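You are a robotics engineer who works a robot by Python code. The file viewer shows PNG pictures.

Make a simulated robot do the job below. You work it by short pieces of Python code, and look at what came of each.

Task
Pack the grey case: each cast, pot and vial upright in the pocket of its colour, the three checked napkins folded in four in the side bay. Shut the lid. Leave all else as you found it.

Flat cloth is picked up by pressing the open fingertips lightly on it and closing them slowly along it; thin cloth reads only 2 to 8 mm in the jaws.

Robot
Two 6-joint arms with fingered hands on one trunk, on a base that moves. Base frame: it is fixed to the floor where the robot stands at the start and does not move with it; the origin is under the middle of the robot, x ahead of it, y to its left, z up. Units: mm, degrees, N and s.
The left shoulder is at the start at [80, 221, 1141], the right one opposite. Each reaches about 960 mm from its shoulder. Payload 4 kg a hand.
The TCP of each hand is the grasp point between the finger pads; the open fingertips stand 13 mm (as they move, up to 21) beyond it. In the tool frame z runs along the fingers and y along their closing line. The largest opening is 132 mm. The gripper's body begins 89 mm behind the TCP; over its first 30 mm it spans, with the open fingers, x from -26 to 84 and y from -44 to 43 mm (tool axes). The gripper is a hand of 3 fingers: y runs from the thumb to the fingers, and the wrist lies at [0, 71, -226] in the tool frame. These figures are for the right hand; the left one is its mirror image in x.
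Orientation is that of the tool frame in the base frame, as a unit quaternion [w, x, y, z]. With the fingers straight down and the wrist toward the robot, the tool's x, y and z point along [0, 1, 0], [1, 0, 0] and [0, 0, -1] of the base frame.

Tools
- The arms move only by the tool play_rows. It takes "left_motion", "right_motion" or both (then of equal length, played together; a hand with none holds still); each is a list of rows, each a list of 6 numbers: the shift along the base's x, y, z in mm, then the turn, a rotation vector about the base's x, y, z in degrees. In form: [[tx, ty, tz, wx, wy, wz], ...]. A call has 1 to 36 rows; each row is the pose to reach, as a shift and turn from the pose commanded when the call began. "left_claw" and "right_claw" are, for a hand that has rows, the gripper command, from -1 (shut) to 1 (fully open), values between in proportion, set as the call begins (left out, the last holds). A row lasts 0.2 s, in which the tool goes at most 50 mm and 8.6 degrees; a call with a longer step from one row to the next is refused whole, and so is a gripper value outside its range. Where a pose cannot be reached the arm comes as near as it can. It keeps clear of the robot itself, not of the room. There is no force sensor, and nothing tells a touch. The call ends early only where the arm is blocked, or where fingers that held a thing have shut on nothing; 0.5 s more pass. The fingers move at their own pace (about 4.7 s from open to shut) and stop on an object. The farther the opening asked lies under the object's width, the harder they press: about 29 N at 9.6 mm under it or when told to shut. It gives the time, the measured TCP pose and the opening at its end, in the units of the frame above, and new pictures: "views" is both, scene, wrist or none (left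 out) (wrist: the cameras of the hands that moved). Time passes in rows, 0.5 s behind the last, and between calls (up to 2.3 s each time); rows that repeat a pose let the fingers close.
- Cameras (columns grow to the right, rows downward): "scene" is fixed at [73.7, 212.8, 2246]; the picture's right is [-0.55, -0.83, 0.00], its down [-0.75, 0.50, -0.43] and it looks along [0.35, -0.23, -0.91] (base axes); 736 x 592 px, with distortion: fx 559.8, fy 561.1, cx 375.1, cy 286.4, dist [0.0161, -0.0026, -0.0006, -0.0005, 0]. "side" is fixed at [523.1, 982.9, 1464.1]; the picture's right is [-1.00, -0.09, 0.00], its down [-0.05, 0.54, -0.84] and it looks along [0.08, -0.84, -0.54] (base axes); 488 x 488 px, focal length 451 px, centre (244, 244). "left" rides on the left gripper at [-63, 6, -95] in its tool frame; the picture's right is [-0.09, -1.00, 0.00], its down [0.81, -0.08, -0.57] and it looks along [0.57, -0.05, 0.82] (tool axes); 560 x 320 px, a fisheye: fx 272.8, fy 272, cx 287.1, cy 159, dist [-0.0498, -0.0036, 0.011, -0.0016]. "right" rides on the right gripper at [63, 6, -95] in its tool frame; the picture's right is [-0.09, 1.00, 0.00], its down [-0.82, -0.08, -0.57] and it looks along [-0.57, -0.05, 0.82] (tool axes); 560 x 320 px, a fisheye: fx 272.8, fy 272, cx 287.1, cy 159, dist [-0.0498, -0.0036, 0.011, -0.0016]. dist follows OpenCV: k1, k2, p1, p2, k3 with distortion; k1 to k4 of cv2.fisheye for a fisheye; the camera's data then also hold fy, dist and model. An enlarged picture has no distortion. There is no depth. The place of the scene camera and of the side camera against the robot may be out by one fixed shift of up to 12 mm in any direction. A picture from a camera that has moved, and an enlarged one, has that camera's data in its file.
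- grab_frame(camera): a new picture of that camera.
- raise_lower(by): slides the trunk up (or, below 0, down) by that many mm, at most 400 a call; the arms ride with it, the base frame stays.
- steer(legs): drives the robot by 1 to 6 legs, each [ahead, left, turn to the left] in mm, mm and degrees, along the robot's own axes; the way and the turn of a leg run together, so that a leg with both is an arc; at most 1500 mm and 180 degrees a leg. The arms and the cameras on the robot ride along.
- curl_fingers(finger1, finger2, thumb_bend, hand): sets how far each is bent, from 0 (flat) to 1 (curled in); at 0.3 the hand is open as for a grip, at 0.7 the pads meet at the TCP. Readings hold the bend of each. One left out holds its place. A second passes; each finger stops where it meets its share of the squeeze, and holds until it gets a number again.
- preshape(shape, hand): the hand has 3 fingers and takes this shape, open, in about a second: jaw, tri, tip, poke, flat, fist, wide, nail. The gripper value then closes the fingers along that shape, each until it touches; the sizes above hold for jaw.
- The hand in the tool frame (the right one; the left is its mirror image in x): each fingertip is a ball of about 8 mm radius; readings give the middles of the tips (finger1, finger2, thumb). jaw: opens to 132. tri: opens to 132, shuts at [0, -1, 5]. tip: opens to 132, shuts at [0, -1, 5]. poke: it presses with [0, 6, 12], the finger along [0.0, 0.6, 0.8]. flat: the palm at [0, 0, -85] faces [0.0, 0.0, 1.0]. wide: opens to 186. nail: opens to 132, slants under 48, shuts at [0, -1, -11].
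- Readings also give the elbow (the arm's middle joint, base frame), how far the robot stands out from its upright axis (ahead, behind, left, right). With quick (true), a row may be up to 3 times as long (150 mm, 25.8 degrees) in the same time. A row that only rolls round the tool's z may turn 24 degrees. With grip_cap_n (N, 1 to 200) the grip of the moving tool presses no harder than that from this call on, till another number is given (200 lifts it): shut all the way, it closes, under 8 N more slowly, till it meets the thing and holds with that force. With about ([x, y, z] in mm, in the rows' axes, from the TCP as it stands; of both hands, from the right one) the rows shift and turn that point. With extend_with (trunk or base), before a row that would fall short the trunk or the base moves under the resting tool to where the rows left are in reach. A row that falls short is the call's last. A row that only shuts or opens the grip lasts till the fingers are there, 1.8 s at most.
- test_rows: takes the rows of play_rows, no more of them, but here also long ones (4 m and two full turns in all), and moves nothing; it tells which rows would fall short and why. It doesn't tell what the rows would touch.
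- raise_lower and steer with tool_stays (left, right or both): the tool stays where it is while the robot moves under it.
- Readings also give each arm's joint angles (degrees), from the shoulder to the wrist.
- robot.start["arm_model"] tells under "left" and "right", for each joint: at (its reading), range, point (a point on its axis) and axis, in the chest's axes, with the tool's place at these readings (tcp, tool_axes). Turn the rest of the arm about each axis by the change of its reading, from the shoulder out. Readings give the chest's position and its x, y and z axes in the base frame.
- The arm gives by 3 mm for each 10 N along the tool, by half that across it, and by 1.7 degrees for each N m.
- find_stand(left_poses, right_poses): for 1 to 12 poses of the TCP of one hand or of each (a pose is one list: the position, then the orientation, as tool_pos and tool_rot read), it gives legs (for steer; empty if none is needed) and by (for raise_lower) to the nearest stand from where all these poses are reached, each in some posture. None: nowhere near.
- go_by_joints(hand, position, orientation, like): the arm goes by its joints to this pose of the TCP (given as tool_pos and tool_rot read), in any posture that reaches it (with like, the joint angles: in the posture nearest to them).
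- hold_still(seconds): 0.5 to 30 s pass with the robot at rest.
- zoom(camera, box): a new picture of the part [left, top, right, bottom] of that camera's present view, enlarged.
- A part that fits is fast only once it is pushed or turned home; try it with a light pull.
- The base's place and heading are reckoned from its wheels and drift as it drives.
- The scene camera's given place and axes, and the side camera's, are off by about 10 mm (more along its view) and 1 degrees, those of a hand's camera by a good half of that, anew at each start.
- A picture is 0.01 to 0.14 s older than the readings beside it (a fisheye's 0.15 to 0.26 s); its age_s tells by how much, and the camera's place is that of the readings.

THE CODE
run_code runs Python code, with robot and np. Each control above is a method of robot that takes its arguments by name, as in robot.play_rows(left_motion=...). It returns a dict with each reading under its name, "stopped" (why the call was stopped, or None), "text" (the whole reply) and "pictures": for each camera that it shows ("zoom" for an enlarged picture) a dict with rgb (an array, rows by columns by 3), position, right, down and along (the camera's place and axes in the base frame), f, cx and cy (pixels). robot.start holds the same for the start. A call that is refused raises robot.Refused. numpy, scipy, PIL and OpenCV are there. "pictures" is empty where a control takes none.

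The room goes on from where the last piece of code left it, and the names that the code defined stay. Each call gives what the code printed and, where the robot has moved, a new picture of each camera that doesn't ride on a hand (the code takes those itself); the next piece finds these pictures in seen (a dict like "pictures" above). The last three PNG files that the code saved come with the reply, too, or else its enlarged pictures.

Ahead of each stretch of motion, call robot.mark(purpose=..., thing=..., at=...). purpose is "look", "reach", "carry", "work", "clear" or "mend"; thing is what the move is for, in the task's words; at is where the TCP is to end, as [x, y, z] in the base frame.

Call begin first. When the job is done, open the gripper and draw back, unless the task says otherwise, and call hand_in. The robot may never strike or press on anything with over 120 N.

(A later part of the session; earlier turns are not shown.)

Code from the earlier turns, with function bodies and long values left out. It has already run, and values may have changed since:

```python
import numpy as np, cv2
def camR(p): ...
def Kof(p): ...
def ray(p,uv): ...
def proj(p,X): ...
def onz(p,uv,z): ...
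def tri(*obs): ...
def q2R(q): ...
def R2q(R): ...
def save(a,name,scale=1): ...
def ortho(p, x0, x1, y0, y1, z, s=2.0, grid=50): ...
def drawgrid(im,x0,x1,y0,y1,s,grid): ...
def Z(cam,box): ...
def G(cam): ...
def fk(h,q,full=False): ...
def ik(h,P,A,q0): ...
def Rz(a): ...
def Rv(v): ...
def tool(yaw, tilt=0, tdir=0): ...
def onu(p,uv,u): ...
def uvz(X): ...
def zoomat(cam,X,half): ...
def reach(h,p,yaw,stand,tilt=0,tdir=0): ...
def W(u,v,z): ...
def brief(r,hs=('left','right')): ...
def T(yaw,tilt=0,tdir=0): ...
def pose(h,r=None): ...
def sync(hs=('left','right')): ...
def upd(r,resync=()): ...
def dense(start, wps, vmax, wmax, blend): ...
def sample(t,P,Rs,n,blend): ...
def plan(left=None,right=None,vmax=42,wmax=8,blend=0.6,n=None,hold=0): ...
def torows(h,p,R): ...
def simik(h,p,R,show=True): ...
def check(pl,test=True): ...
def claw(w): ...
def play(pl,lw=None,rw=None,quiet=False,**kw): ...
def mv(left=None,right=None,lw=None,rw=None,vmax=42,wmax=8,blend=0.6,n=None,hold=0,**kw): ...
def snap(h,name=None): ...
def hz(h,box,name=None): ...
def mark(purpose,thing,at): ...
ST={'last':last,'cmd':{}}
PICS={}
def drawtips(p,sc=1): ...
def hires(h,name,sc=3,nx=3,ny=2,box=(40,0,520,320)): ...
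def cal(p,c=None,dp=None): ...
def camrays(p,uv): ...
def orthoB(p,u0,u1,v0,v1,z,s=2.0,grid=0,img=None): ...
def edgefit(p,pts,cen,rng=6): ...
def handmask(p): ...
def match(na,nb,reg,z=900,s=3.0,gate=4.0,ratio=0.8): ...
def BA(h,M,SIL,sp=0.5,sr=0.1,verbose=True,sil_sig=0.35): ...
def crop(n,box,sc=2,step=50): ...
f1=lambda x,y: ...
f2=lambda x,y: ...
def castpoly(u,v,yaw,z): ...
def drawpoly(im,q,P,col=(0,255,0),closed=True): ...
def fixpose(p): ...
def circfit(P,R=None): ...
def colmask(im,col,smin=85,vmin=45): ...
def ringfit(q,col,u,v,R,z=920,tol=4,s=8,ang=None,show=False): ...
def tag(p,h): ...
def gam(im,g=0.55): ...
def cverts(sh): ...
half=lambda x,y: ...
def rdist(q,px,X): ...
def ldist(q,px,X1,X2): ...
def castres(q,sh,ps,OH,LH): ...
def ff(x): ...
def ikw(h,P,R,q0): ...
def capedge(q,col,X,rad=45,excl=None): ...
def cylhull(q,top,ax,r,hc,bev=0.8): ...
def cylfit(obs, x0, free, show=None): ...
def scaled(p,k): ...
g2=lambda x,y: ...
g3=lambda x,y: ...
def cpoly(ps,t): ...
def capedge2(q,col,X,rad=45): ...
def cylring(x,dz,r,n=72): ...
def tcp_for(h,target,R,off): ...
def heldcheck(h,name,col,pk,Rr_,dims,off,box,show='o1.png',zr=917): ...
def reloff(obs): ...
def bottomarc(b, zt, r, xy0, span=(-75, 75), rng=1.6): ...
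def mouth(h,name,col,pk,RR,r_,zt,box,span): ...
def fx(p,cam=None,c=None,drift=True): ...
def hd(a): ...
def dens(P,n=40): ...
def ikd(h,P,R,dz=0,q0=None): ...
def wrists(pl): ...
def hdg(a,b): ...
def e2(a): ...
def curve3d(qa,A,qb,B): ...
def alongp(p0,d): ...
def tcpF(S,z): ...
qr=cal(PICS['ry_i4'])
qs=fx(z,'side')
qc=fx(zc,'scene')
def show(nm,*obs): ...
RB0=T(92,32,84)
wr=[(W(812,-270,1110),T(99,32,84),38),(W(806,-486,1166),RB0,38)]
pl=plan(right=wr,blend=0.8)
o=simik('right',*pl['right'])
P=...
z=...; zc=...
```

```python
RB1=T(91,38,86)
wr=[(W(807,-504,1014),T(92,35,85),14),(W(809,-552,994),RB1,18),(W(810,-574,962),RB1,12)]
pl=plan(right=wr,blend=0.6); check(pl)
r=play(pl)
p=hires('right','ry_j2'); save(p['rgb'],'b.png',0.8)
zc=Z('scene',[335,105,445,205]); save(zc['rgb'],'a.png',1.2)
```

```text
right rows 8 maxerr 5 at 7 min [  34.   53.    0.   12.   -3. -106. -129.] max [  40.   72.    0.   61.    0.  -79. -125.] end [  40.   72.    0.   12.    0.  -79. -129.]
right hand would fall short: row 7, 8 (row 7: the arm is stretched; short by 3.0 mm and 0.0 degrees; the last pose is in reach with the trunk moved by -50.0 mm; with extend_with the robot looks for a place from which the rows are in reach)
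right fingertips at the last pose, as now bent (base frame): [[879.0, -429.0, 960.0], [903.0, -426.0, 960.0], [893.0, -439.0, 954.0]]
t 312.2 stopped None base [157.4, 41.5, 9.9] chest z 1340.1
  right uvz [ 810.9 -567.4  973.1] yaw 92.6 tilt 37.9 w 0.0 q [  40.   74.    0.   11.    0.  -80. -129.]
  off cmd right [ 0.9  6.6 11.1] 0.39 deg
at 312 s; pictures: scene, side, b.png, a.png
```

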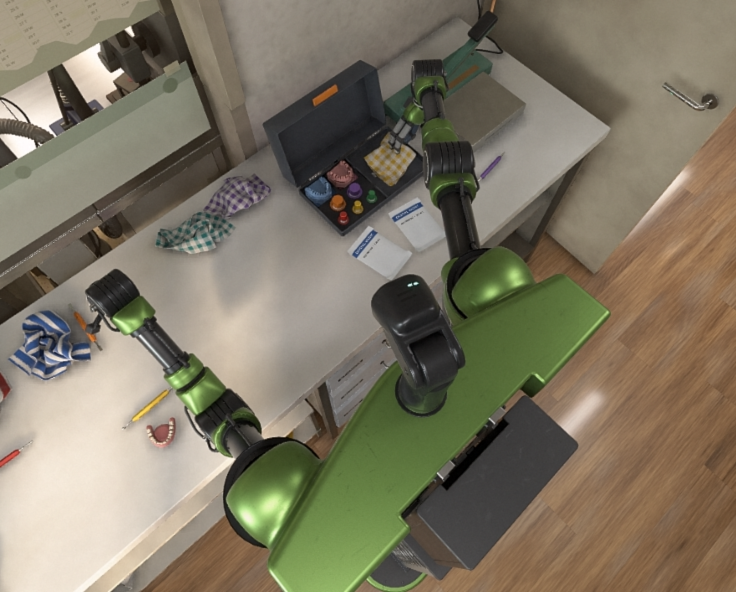

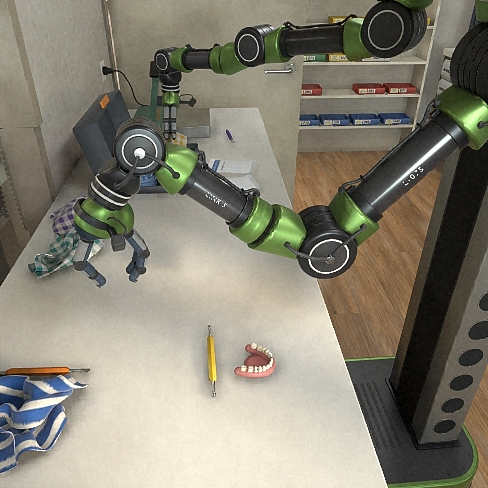

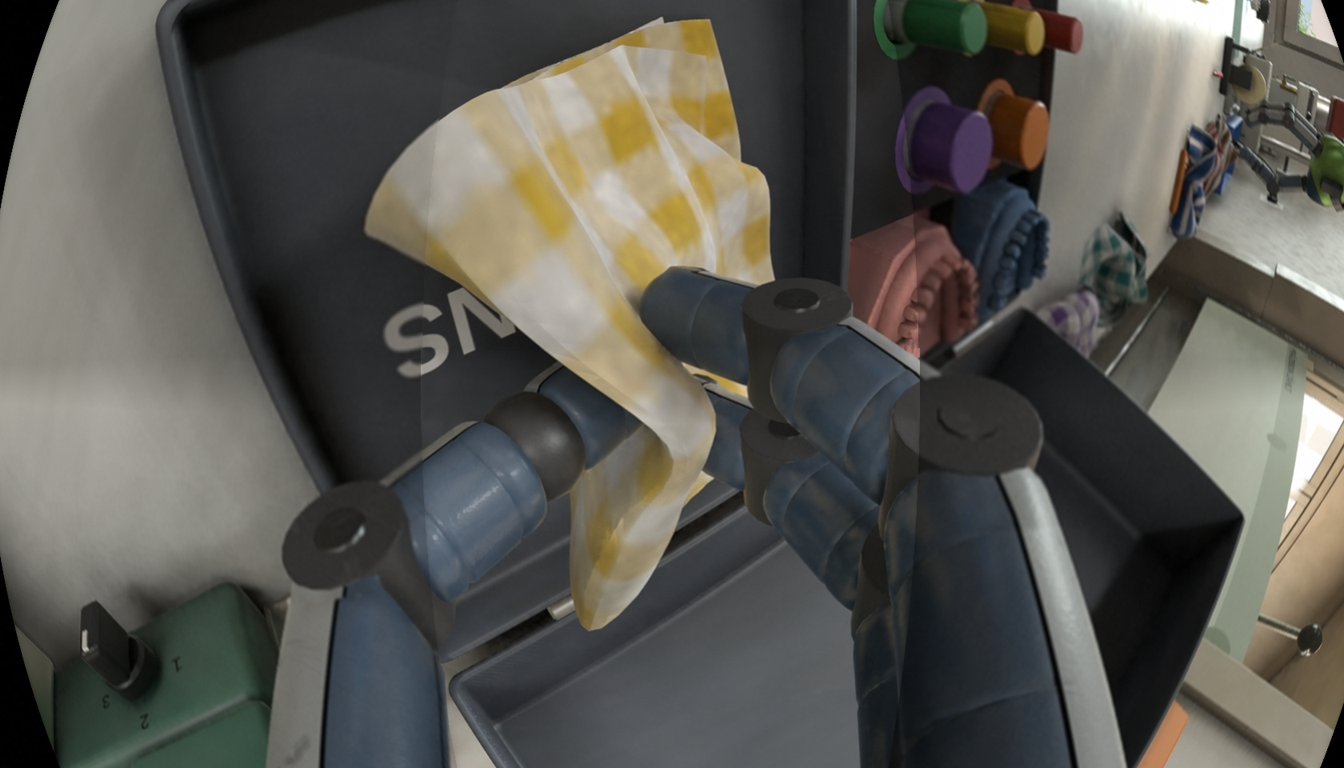

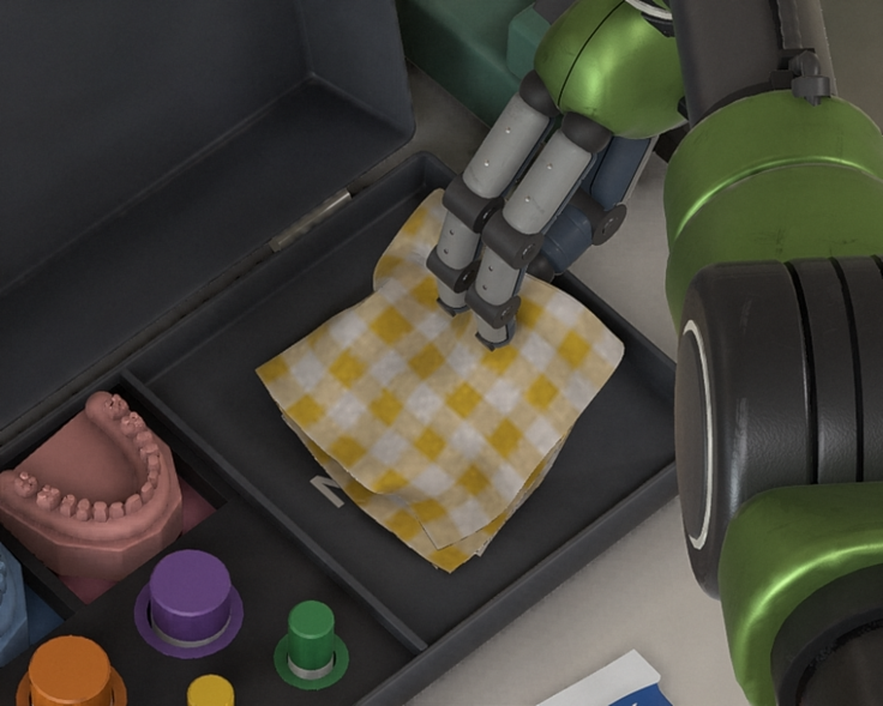

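```python
sync(['right'])
RB2=T(91,28,86)
pl=plan(right=[(W(812,-568,955),T(91,32,86),10),(W(812,-570,935),RB2,8)],blend=0.5); check(pl)
o=simik('right',*pl['right'],show=False)
if o[:,7].max()<3:
    r=play(pl)
    p=hires('right','ry_j3'); save(p['rgb'],'b.png',0.8)
    zc=Z('scene',[335,105,445,205]); save(zc['rgb'],'a.png',1.2)
```

```text
right rows 5 maxerr 8 at 4 min [  37.   75.    0.    2.   -9.  -74. -128.] max [  39.   77.    0.    2.   -2.  -69. -124.] end [  37.   75.    0.    2.   -9.  -69. -124.]
every row is in reach
right fingertips at the last pose, as now bent (base frame): [[878.0, -424.0, 933.0], [902.0, -421.0, 933.0], [893.0, -435.0, 928.0]]
at 312 s; pictures: scene, side
```

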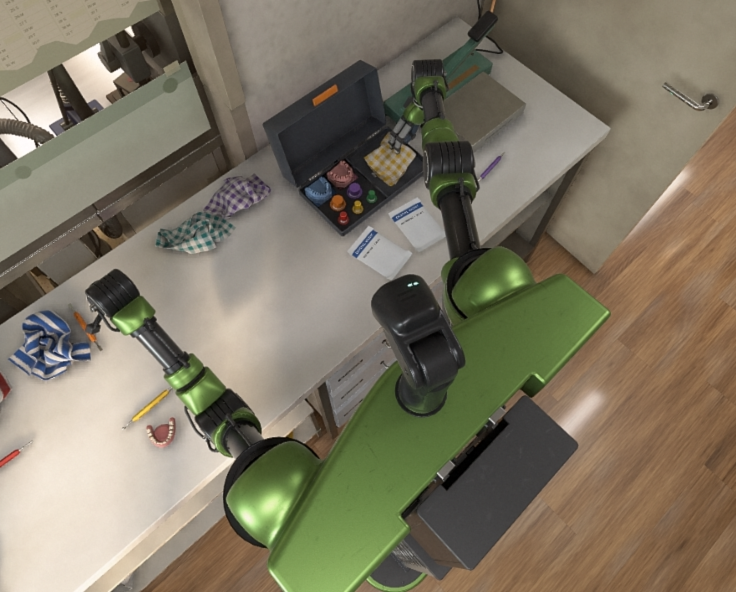

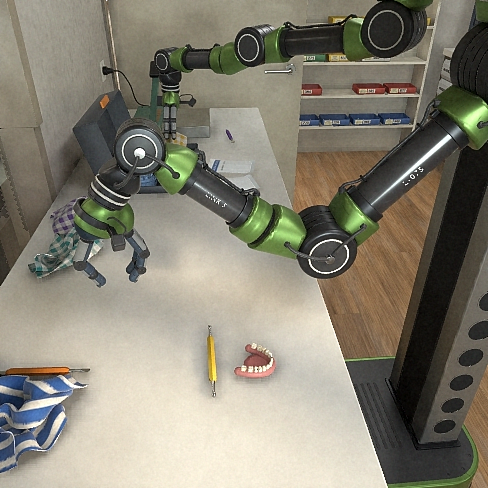

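```python
r=play(pl)
p=hires('right','ry_j3'); save(p['rgb'],'b.png',0.8)
zc=Z('scene',[335,105,445,205]); save(zc['rgb'],'a.png',1.2)
```

```text
t 313.8 stopped None base [157.4, 41.5, 9.9] chest z 1341.1
  right uvz [ 810.5 -568.2  935.1] yaw 91.7 tilt 28.2 w 0.0 q [  37.   58.    0.   36.   -8.  -86. -127.]
  off cmd right [-1.5  1.8  0.1] 0.40 deg
at 314 s; pictures: scene, side, b.png, a.png
```

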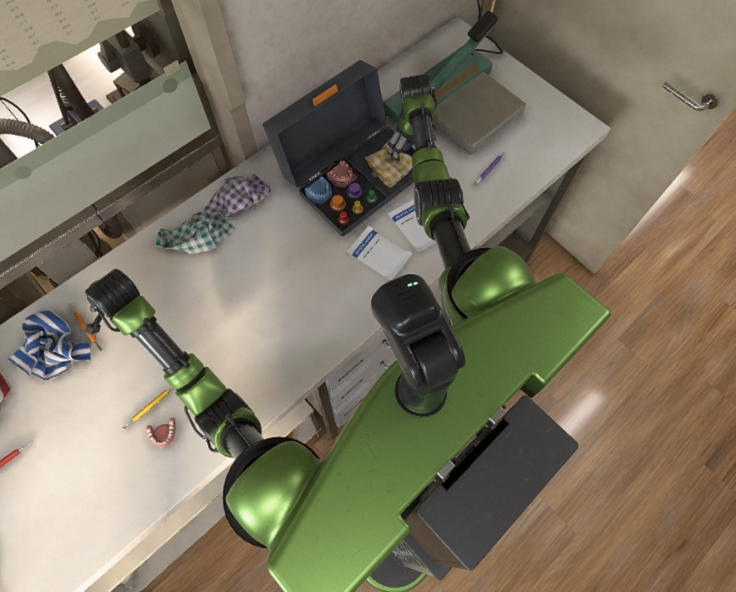

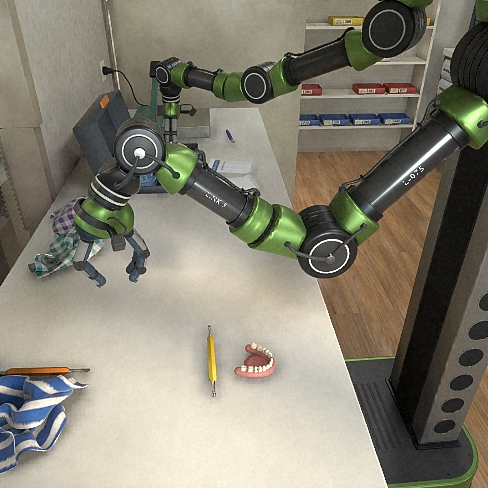

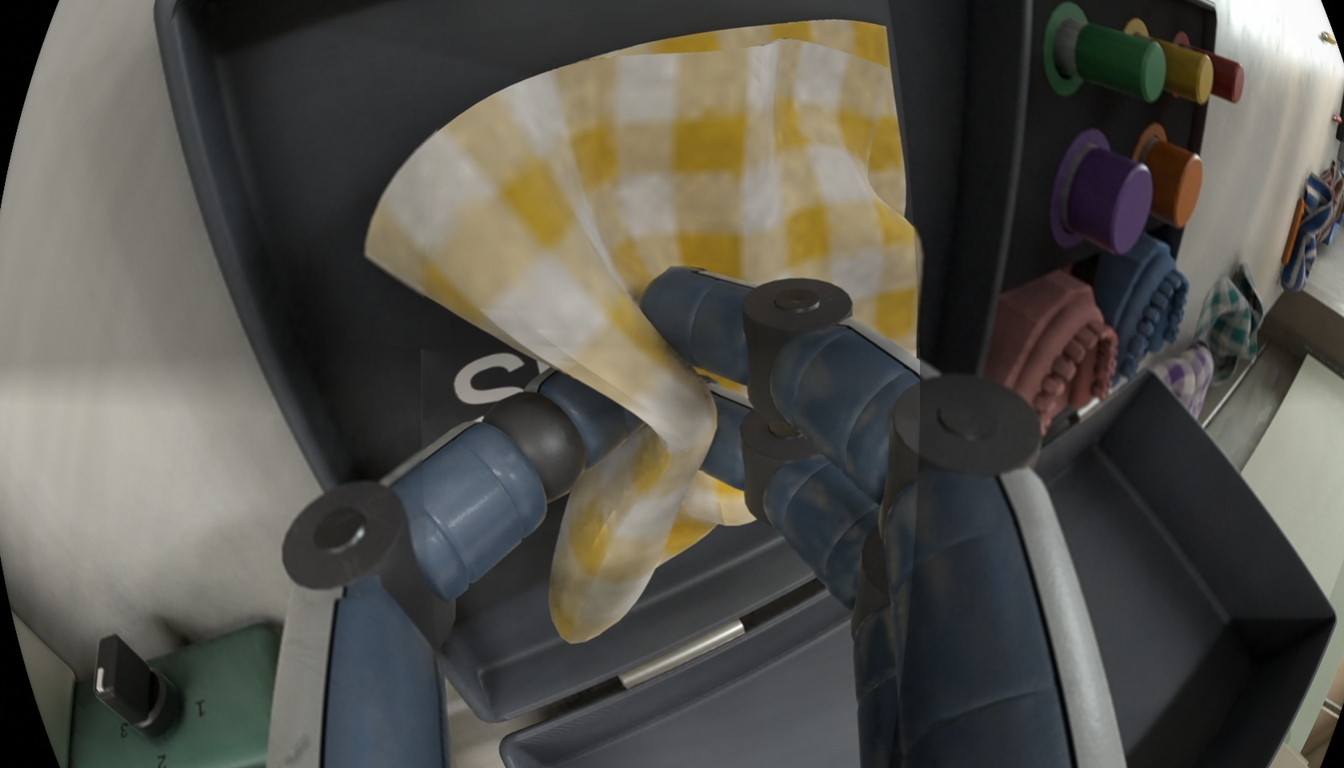

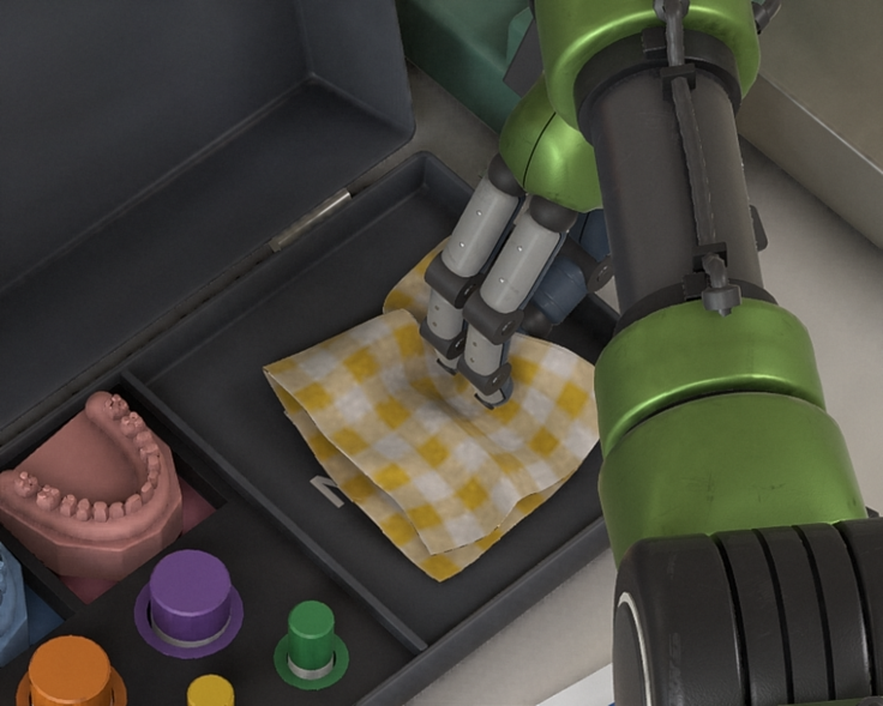

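```python
import inspect
p=robot.grab_frame(camera='scene')['pictures']['scene']
save(p['rgb'],'s.png',1.5)
p=robot.grab_frame(camera='side')['pictures']['side']
save(p['rgb'],'sd.png',2)
p=robot.grab_frame(camera='right')['pictures']['right']
save(p['rgb'],'r.png',2)
```

```text
at 314 s; pictures: s.png, sd.png, r.png
```

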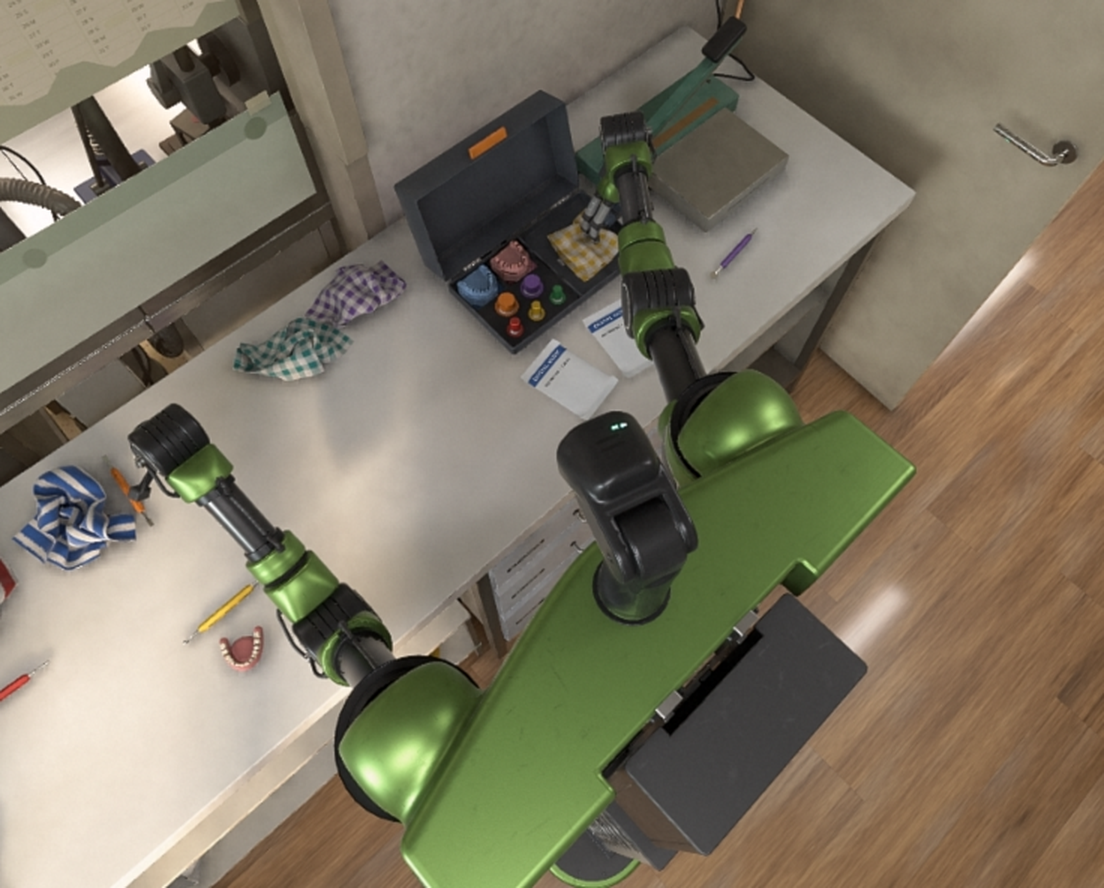

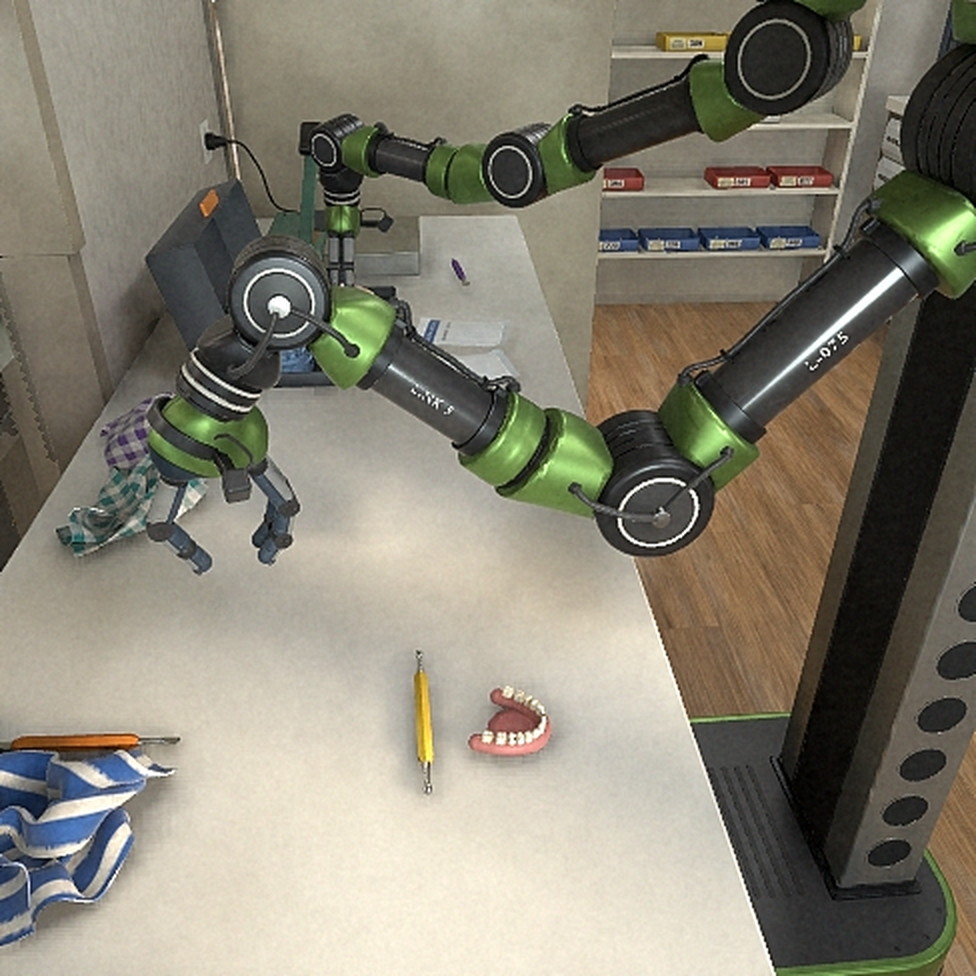

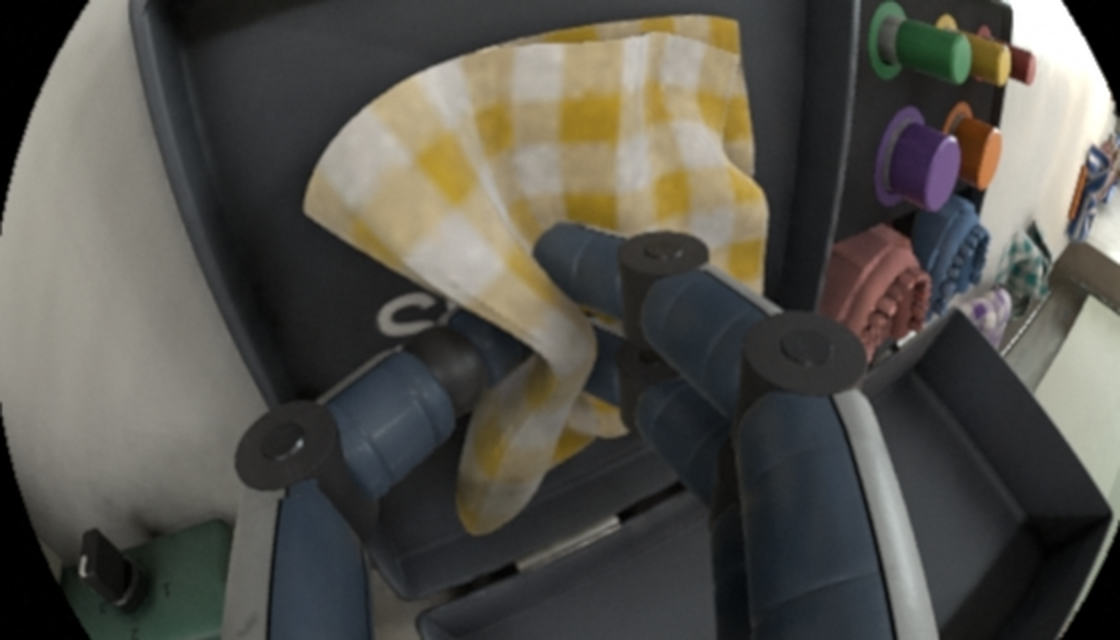

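```python
r=ST['last']; brief(r)
for k in r:
    if k.startswith('right') : print(k, r[k])
z=Z('scene',[335,105,445,205]); save(gam(z['rgb'],0.7),'z1.png',1)
z=Z('side',[120,80,240,200]); save(gam(z['rgb'],0.7),'z2.png',1)
print(ST.keys()); print(ST['cmd'])
```

```text
t 313.8 stopped None base [157.4, 41.5, 9.9] chest z 1341.1
  left uvz [ 850.5  258.6 1011.5] yaw -160.2 tilt 4.0 w 35.4 q [   1.   35.    0.   94.   -8.  -91. -163.]
  right uvz [ 810.5 -568.2  935.1] yaw 91.7 tilt 28.2 w 0.0 q [  37.   58.    0.   36.   -8.  -86. -127.]
right_tool_pos [892.0, -429.0, 935.1]
right_tool_rot [0.002, -0.087, 0.966, 0.244]
right_gripper_width 0.0
right_shape jaw
right_bend [0.72, 0.72, 0.68]
right_fingertips [[11.6, 3.5, 4.5], [-13.0, 1.9, 4.7], [0.8, -10.2, 3.0]]
right_joint angles [37.2, 58.5, 0.0, 36.5, -7.9, -85.6, -126.7]
right_elbow [579.0, -316.0, 1178.0]
right joints allow a turn about the tool's z of [10.0, -40.0]
dict_keys(['last', 'cmd', ('rays', 'left', 3), 'dbg', ('rays', 'right', 3), 'smin', 'xy0'])
{'left': (array([ 797. ,  393.6, 1012.1]), array([[ 0.5, -0.9,  0. ],
       [-0.9, -0.5, -0.1],
       [ 0.1,  0. , -1. ]])), 'right': (array([ 893.8, -430.5,  935. ]), array([[-1. , -0.2, -0. ],
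       [-0.2,  0.9,  0.5],
       [-0. ,  0.5, -0.9]]))}
at 314 s; pictures: z1.png, z2.png
```

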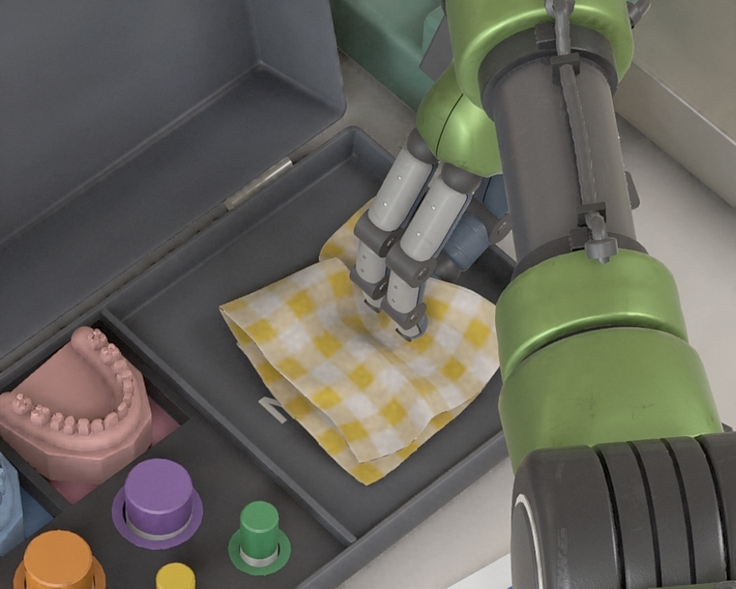

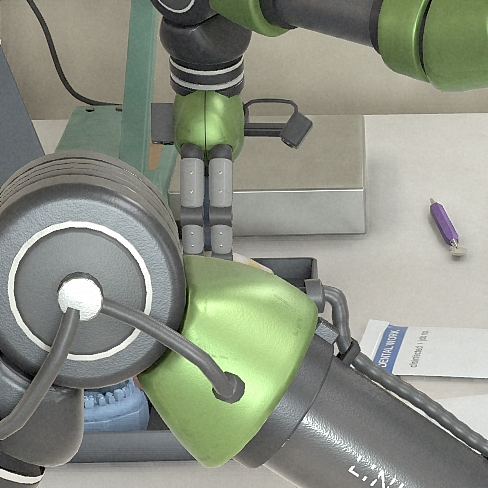

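```python
mark('clear','yellow checked napkin',W(812,-612,985))
r=mv(right=[(W(812,-571,936),T(91,28,86))],rw=18,n=1,hold=1)
pl=plan(right=[(W(812,-590,943),T(91,28,86),14),(W(812,-610,955),T(91,24,86),16),(W(812,-612,985),T(91,14,86),25)])
check(pl)
r=play(pl)
z=Z('scene',[335,105,445,205]); save(gam(z['rgb'],0.7),'z1.png',1)
p=G('right'); save(gam(p['rgb'],0.8),'r.png',2)
```

```text
t 314.8 stopped None base [157.4, 41.5, 9.9] chest z 1341.0
  right uvz [ 810.6 -569.6  935.6] yaw 91.7 tilt 28.2 w 19.0 q [  37.   59.    0.   36.   -8.  -85. -127.]
  off cmd right [-1.4  1.4 -0.4] 0.40 deg
right rows 5 maxerr 0 at 0 min [  36.   59.    0.   23.  -20.  -87. -128.] max [  38.   66.    0.   45.   -8.  -79. -127.] end [  36.   59.    0.   45.  -20.  -87. -128.]
every row is in reach
right fingertips at the last pose, as now bent (base frame): [[883.0, -453.0, 985.0], [907.0, -449.0, 985.0], [901.0, -485.0, 978.0]]
t 317.2 stopped None base [157.4, 41.5, 9.9] chest z 1341.0
  right uvz [ 809.6 -607.9  986.4] yaw 91.0 tilt 14.1 w 19.0 q [  36.   57.    0.   48.  -20.  -88. -128.]
  off cmd right [-2.4  4.1  1.4] 0.35 deg
at 317 s; pictures: scene, side, z1.png, r.png
```

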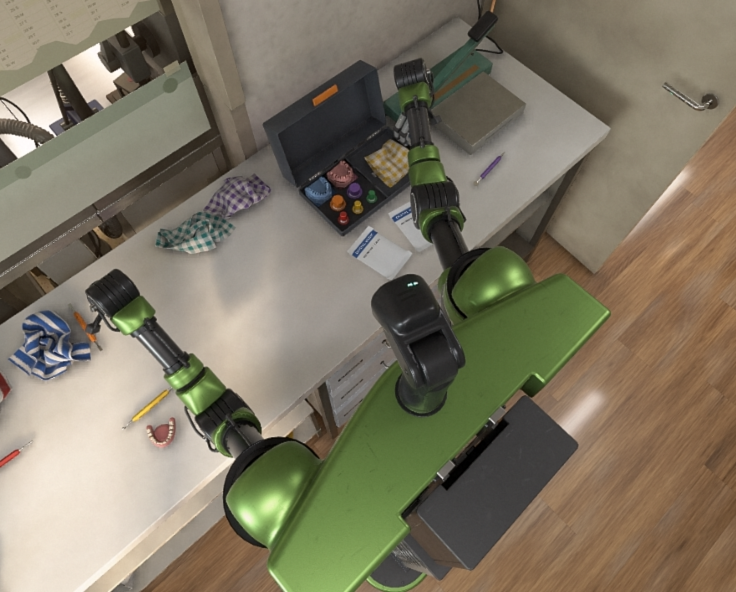

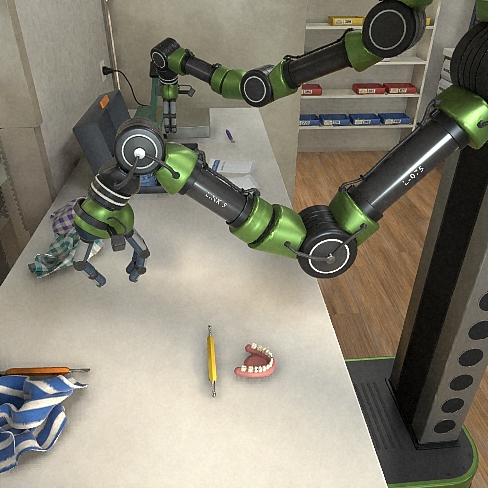

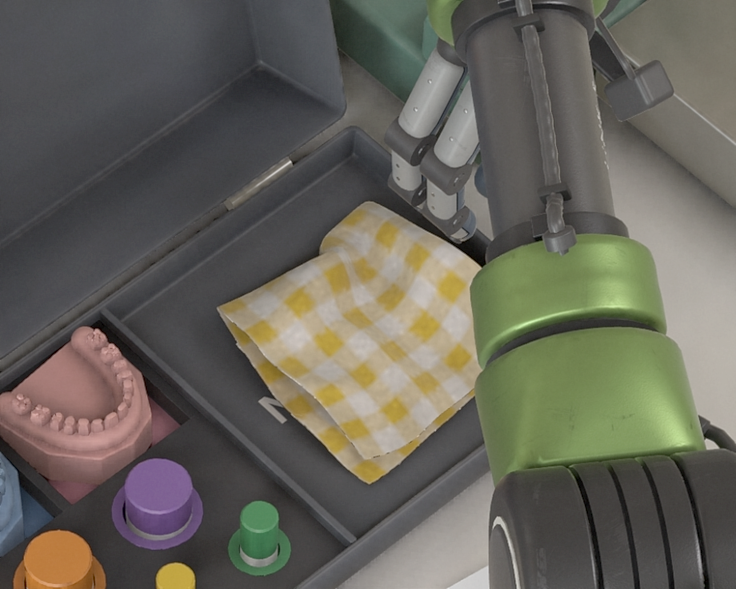

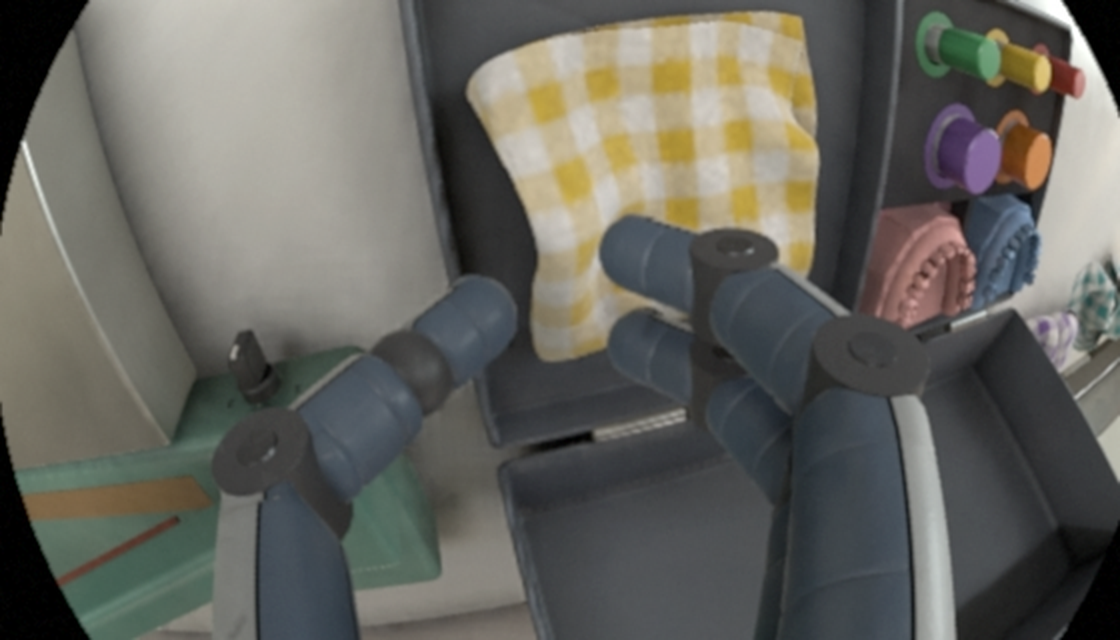

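```python
zs=Z('scene',[350,125,425,200]); save(gam(zs['rgb'],0.8),'z1.png',1.3)
qh=hires('right','r.png',box=(220,0,440,200))
zt=Z('scene',[145,160,285,272]); save(gam(zt['rgb'],0.8),'z2.png',1.5)
print(type(qh), qh.keys() if isinstance(qh,dict) else None)
```

```text
<class 'dict'> dict_keys(['position', 'right', 'down', 'along', 'f', 'cx', 'cy', 'fy', 'dist', 'model', 'age_s', 'rgb', 'hand', 'tp', 'tR', 'tips', 't', 'base'])
at 317 s; pictures: z1.png, z2.png
```

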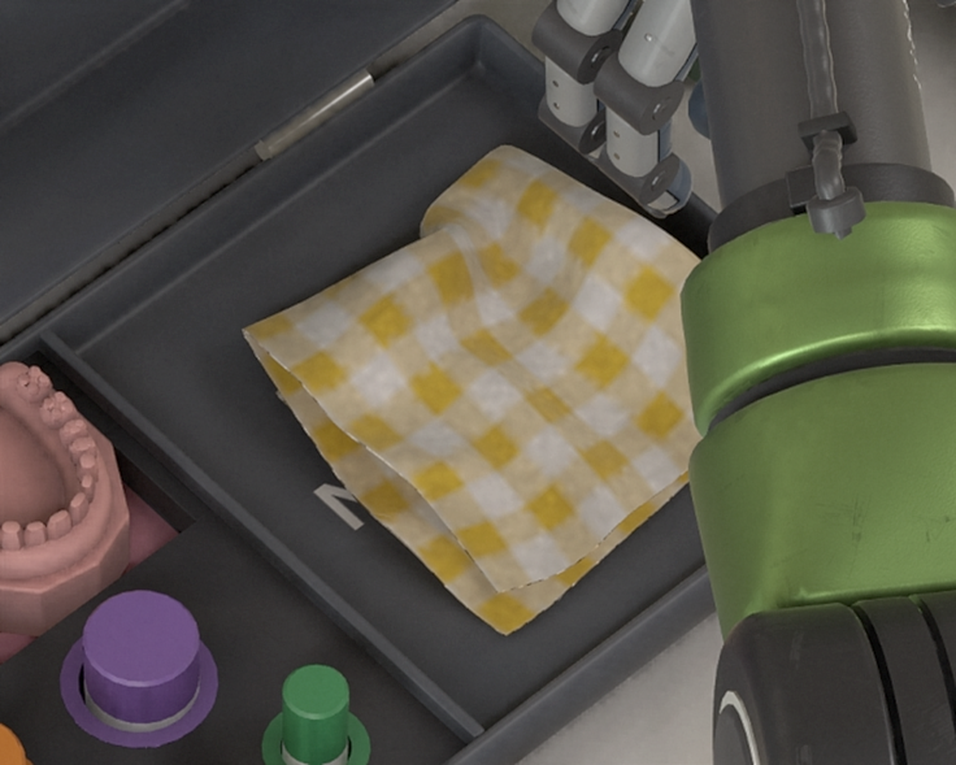

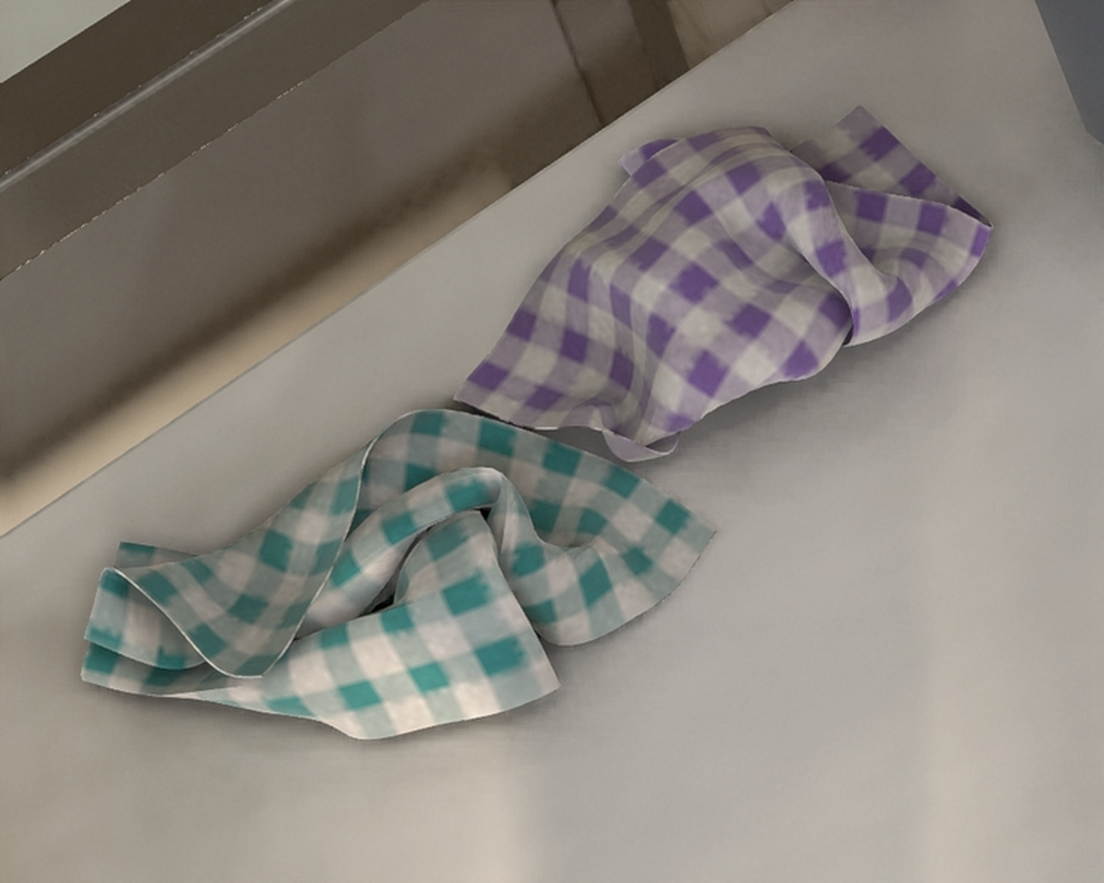

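```python
save(gam(qh['rgb'],0.8),'r1.png',1.3); print(qh['rgb'].shape)
qs=fx(zs,'scene')
print(zs['rgb'].shape)
```

```text
(960, 1680, 3)
(589, 736, 3)
at 317 s; pictures: none, as the robot has not moved
```

```python
save(gam(qh['rgb'][0:600,660:1320],0.8),'r1.png',1.5)
```

```text
at 317 s; pictures: r1.png
```

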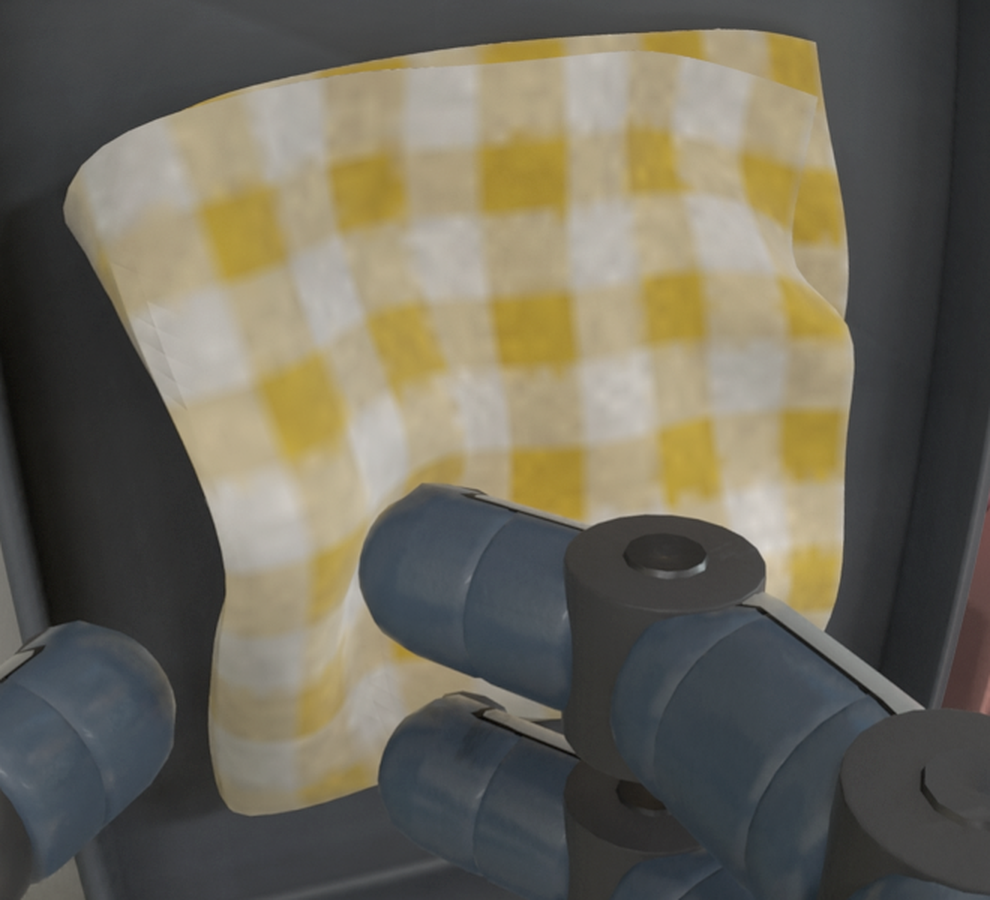

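```python
qc=cal(qh)
def hp(x,y): return (x/1.5+660,y/1.5)
def sp(x,y): return (x/1.3,y/1.3)
for nm,a,b in [('far spine corner',(505,148),(240,812)),('sq',(648,292),(300,410)),('sq',(600,360),(405,345)),('sq',(547,403),(535,330)),('sq',(493,445),(675,305)),('top corner',(499,591),(817,96)),('bottom corner',(506,635),(816,42)),('sq',(585,240),(330,580)),('sq',(540,203),(318,705))]:
    X=tri((qs,sp(*a)),(qc,hp(*b)))
    print(nm, uvz(X[0]) if isinstance(X,tuple) else uvz(X), X[1] if isinstance(X,tuple) else '')
```

```text
far spine corner [ 869.5 -604.9  925.5] [0.7048096836362099, 0.7048096836362878]
sq [ 798.7 -591.7  936.9] [1.0020260178966702, 1.0020260178969187]
sq [ 797.7 -573.1  922.9] [0.589524370271707, 0.5895243702717278]
sq [ 798.5 -552.8  920.8] [0.8630831624897845, 0.8630831624899485]
sq [ 796.8 -530.3  922.8] [0.3384266833409284, 0.338426683340663]
top corner [ 763.8 -500.2  916.2] [1.2660783383683212, 1.266078338368089]
bottom corner [ 755.2 -495.   909. ] [1.2783015799674904, 1.2783015799674686]
sq [ 822.5 -590.2  939.2] [0.7885693155867377, 0.7885693155870804]
sq [ 843.5 -592.6  935.7] [1.5806140785422411, 1.5806140785425993]
at 317 s; pictures: none, as the robot has not moved
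```

```python
mark('work','yellow checked napkin',W(838,-594,921))
pl=plan(right=[(W(836,-596,958),T(91,8,86),22),(W(838,-594,921),T(91,3,86),13)],hold=1)
check(pl)
r=play(pl,rw=0,grip_cap_n=7)
z=Z('scene',[350,125,425,200]); save(gam(z['rgb'],0.8),'z1.png',1)
p=G('right'); save(gam(p['rgb'],0.8),'r.png',2)
```

```text
right rows 6 maxerr 0 at 1 min [  30.   55.    0.   41.  -32.  -84. -125.] max [  34.   58.    0.   44.  -23.  -77. -118.] end [  30.   55.    0.   41.  -32.  -77. -118.]
every row is in reach
right fingertips at the last pose, as now bent (base frame): [[906.0, -432.0, 918.0], [930.0, -428.0, 918.0], [924.0, -464.0, 917.0]]
t 319.0 stopped None base [157.4, 41.5, 9.9] chest z 1341.1
  right uvz [ 836.3 -589.9  922.7] yaw 90.9 tilt 3.2 w 0.0 q [  30.   54.    0.   43.  -32.  -78. -119.]
  off cmd right [-1.7  4.1  1.7] 0.25 deg
at 319 s; pictures: scene, side, z1.png, r.png
```

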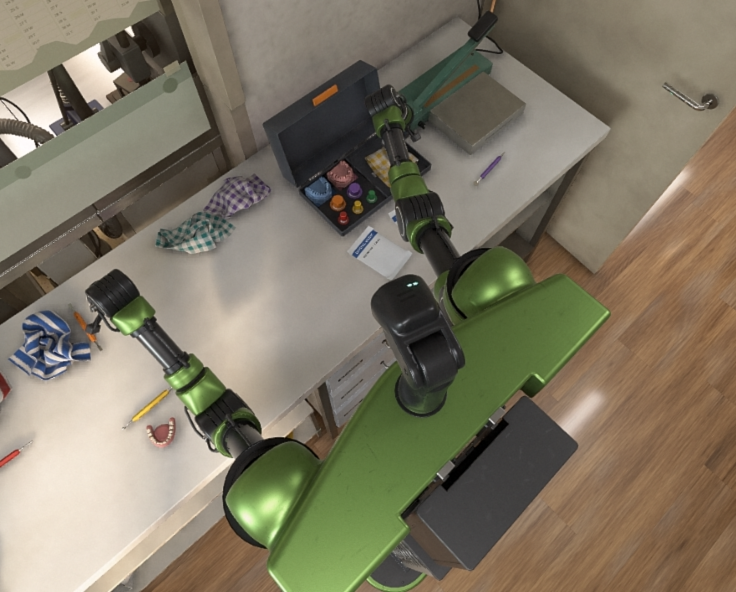

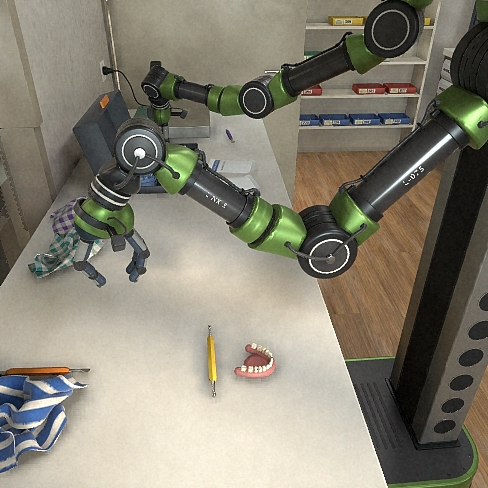

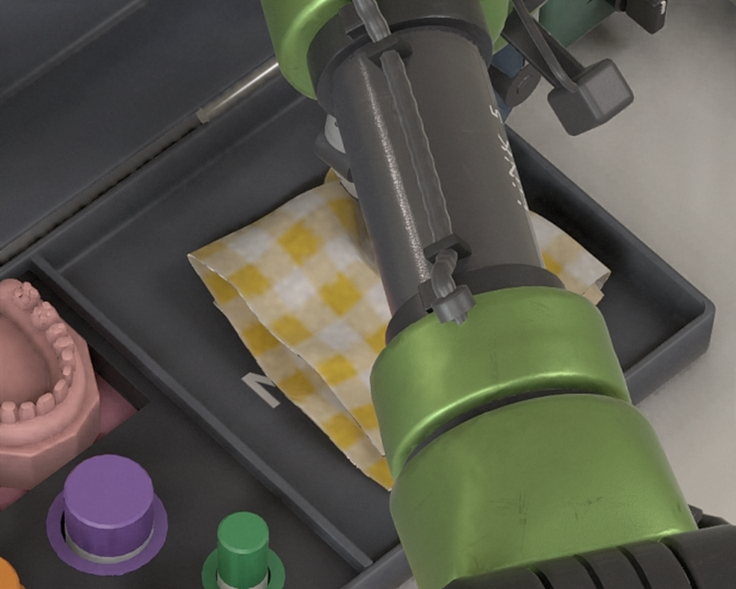

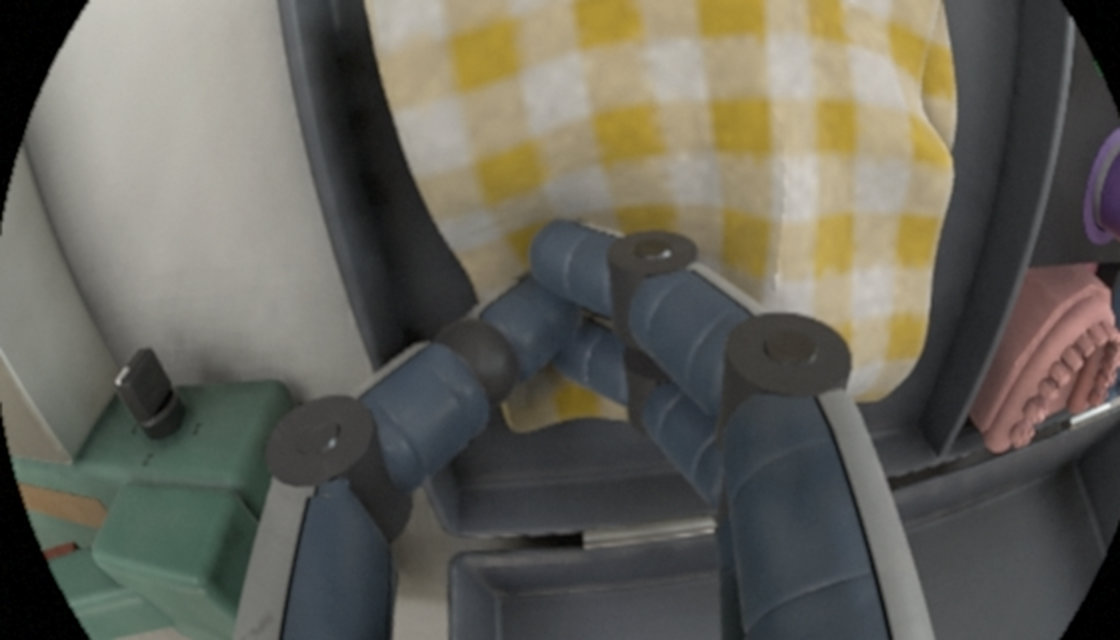

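```python
mark('work','yellow checked napkin',W(780,-597,921))
pl=plan(right=[(W(834,-595,950),T(91,3,86),16),(W(784,-597,952),T(93,3,86),26),(W(780,-597,921),T(93,3,86),13)],hold=1,blend=0.4)
check(pl)
r=play(pl)
mark('clear','yellow checked napkin',W(775,-520,1010))
pl=plan(right=[(W(780,-596,965),T(93,3,86),22),(W(775,-520,1010),T(105,3,86),42)])
r=play(pl,rw=36)
zs=Z('scene',[350,125,425,200]); save(gam(zs['rgb'],0.8),'z1.png',1.3)
p=G('right'); save(gam(p['rgb'],0.8),'r.png',2)
```

```text
right rows 8 maxerr 0 at 2 min [  30.   43.    0.   43.  -32.  -86. -129.] max [  33.   55.    0.   64.  -29.  -79. -120.] end [  33.   43.    0.   63.  -29.  -83. -128.]
every row is in reach
right fingertips at the last pose, as now bent (base frame): [[852.0, -458.0, 915.0], [875.0, -453.0, 917.0], [865.0, -462.0, 917.0]]
t 321.1 stopped None base [157.4, 41.5, 9.9] chest z 1341.1
  right uvz [ 777.8 -593.1  922.3] yaw 92.8 tilt 3.0 w 0.0 q [  33.   42.    0.   65.  -29.  -84. -128.]
  off cmd right [-2.2  3.9  1.3] 0.26 deg
t 323.4 stopped None base [157.4, 41.5, 9.9] chest z 1341.0
  right uvz [ 773.4 -516.5 1011.1] yaw 104.8 tilt 3.2 w 36.6 q [  28.   39.    0.   87.  -26.  -98. -142.]
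  off cmd right [-1.6  3.5  1.1] 0.33 deg
at 323 s; pictures: scene, side, z1.png, r.png
```

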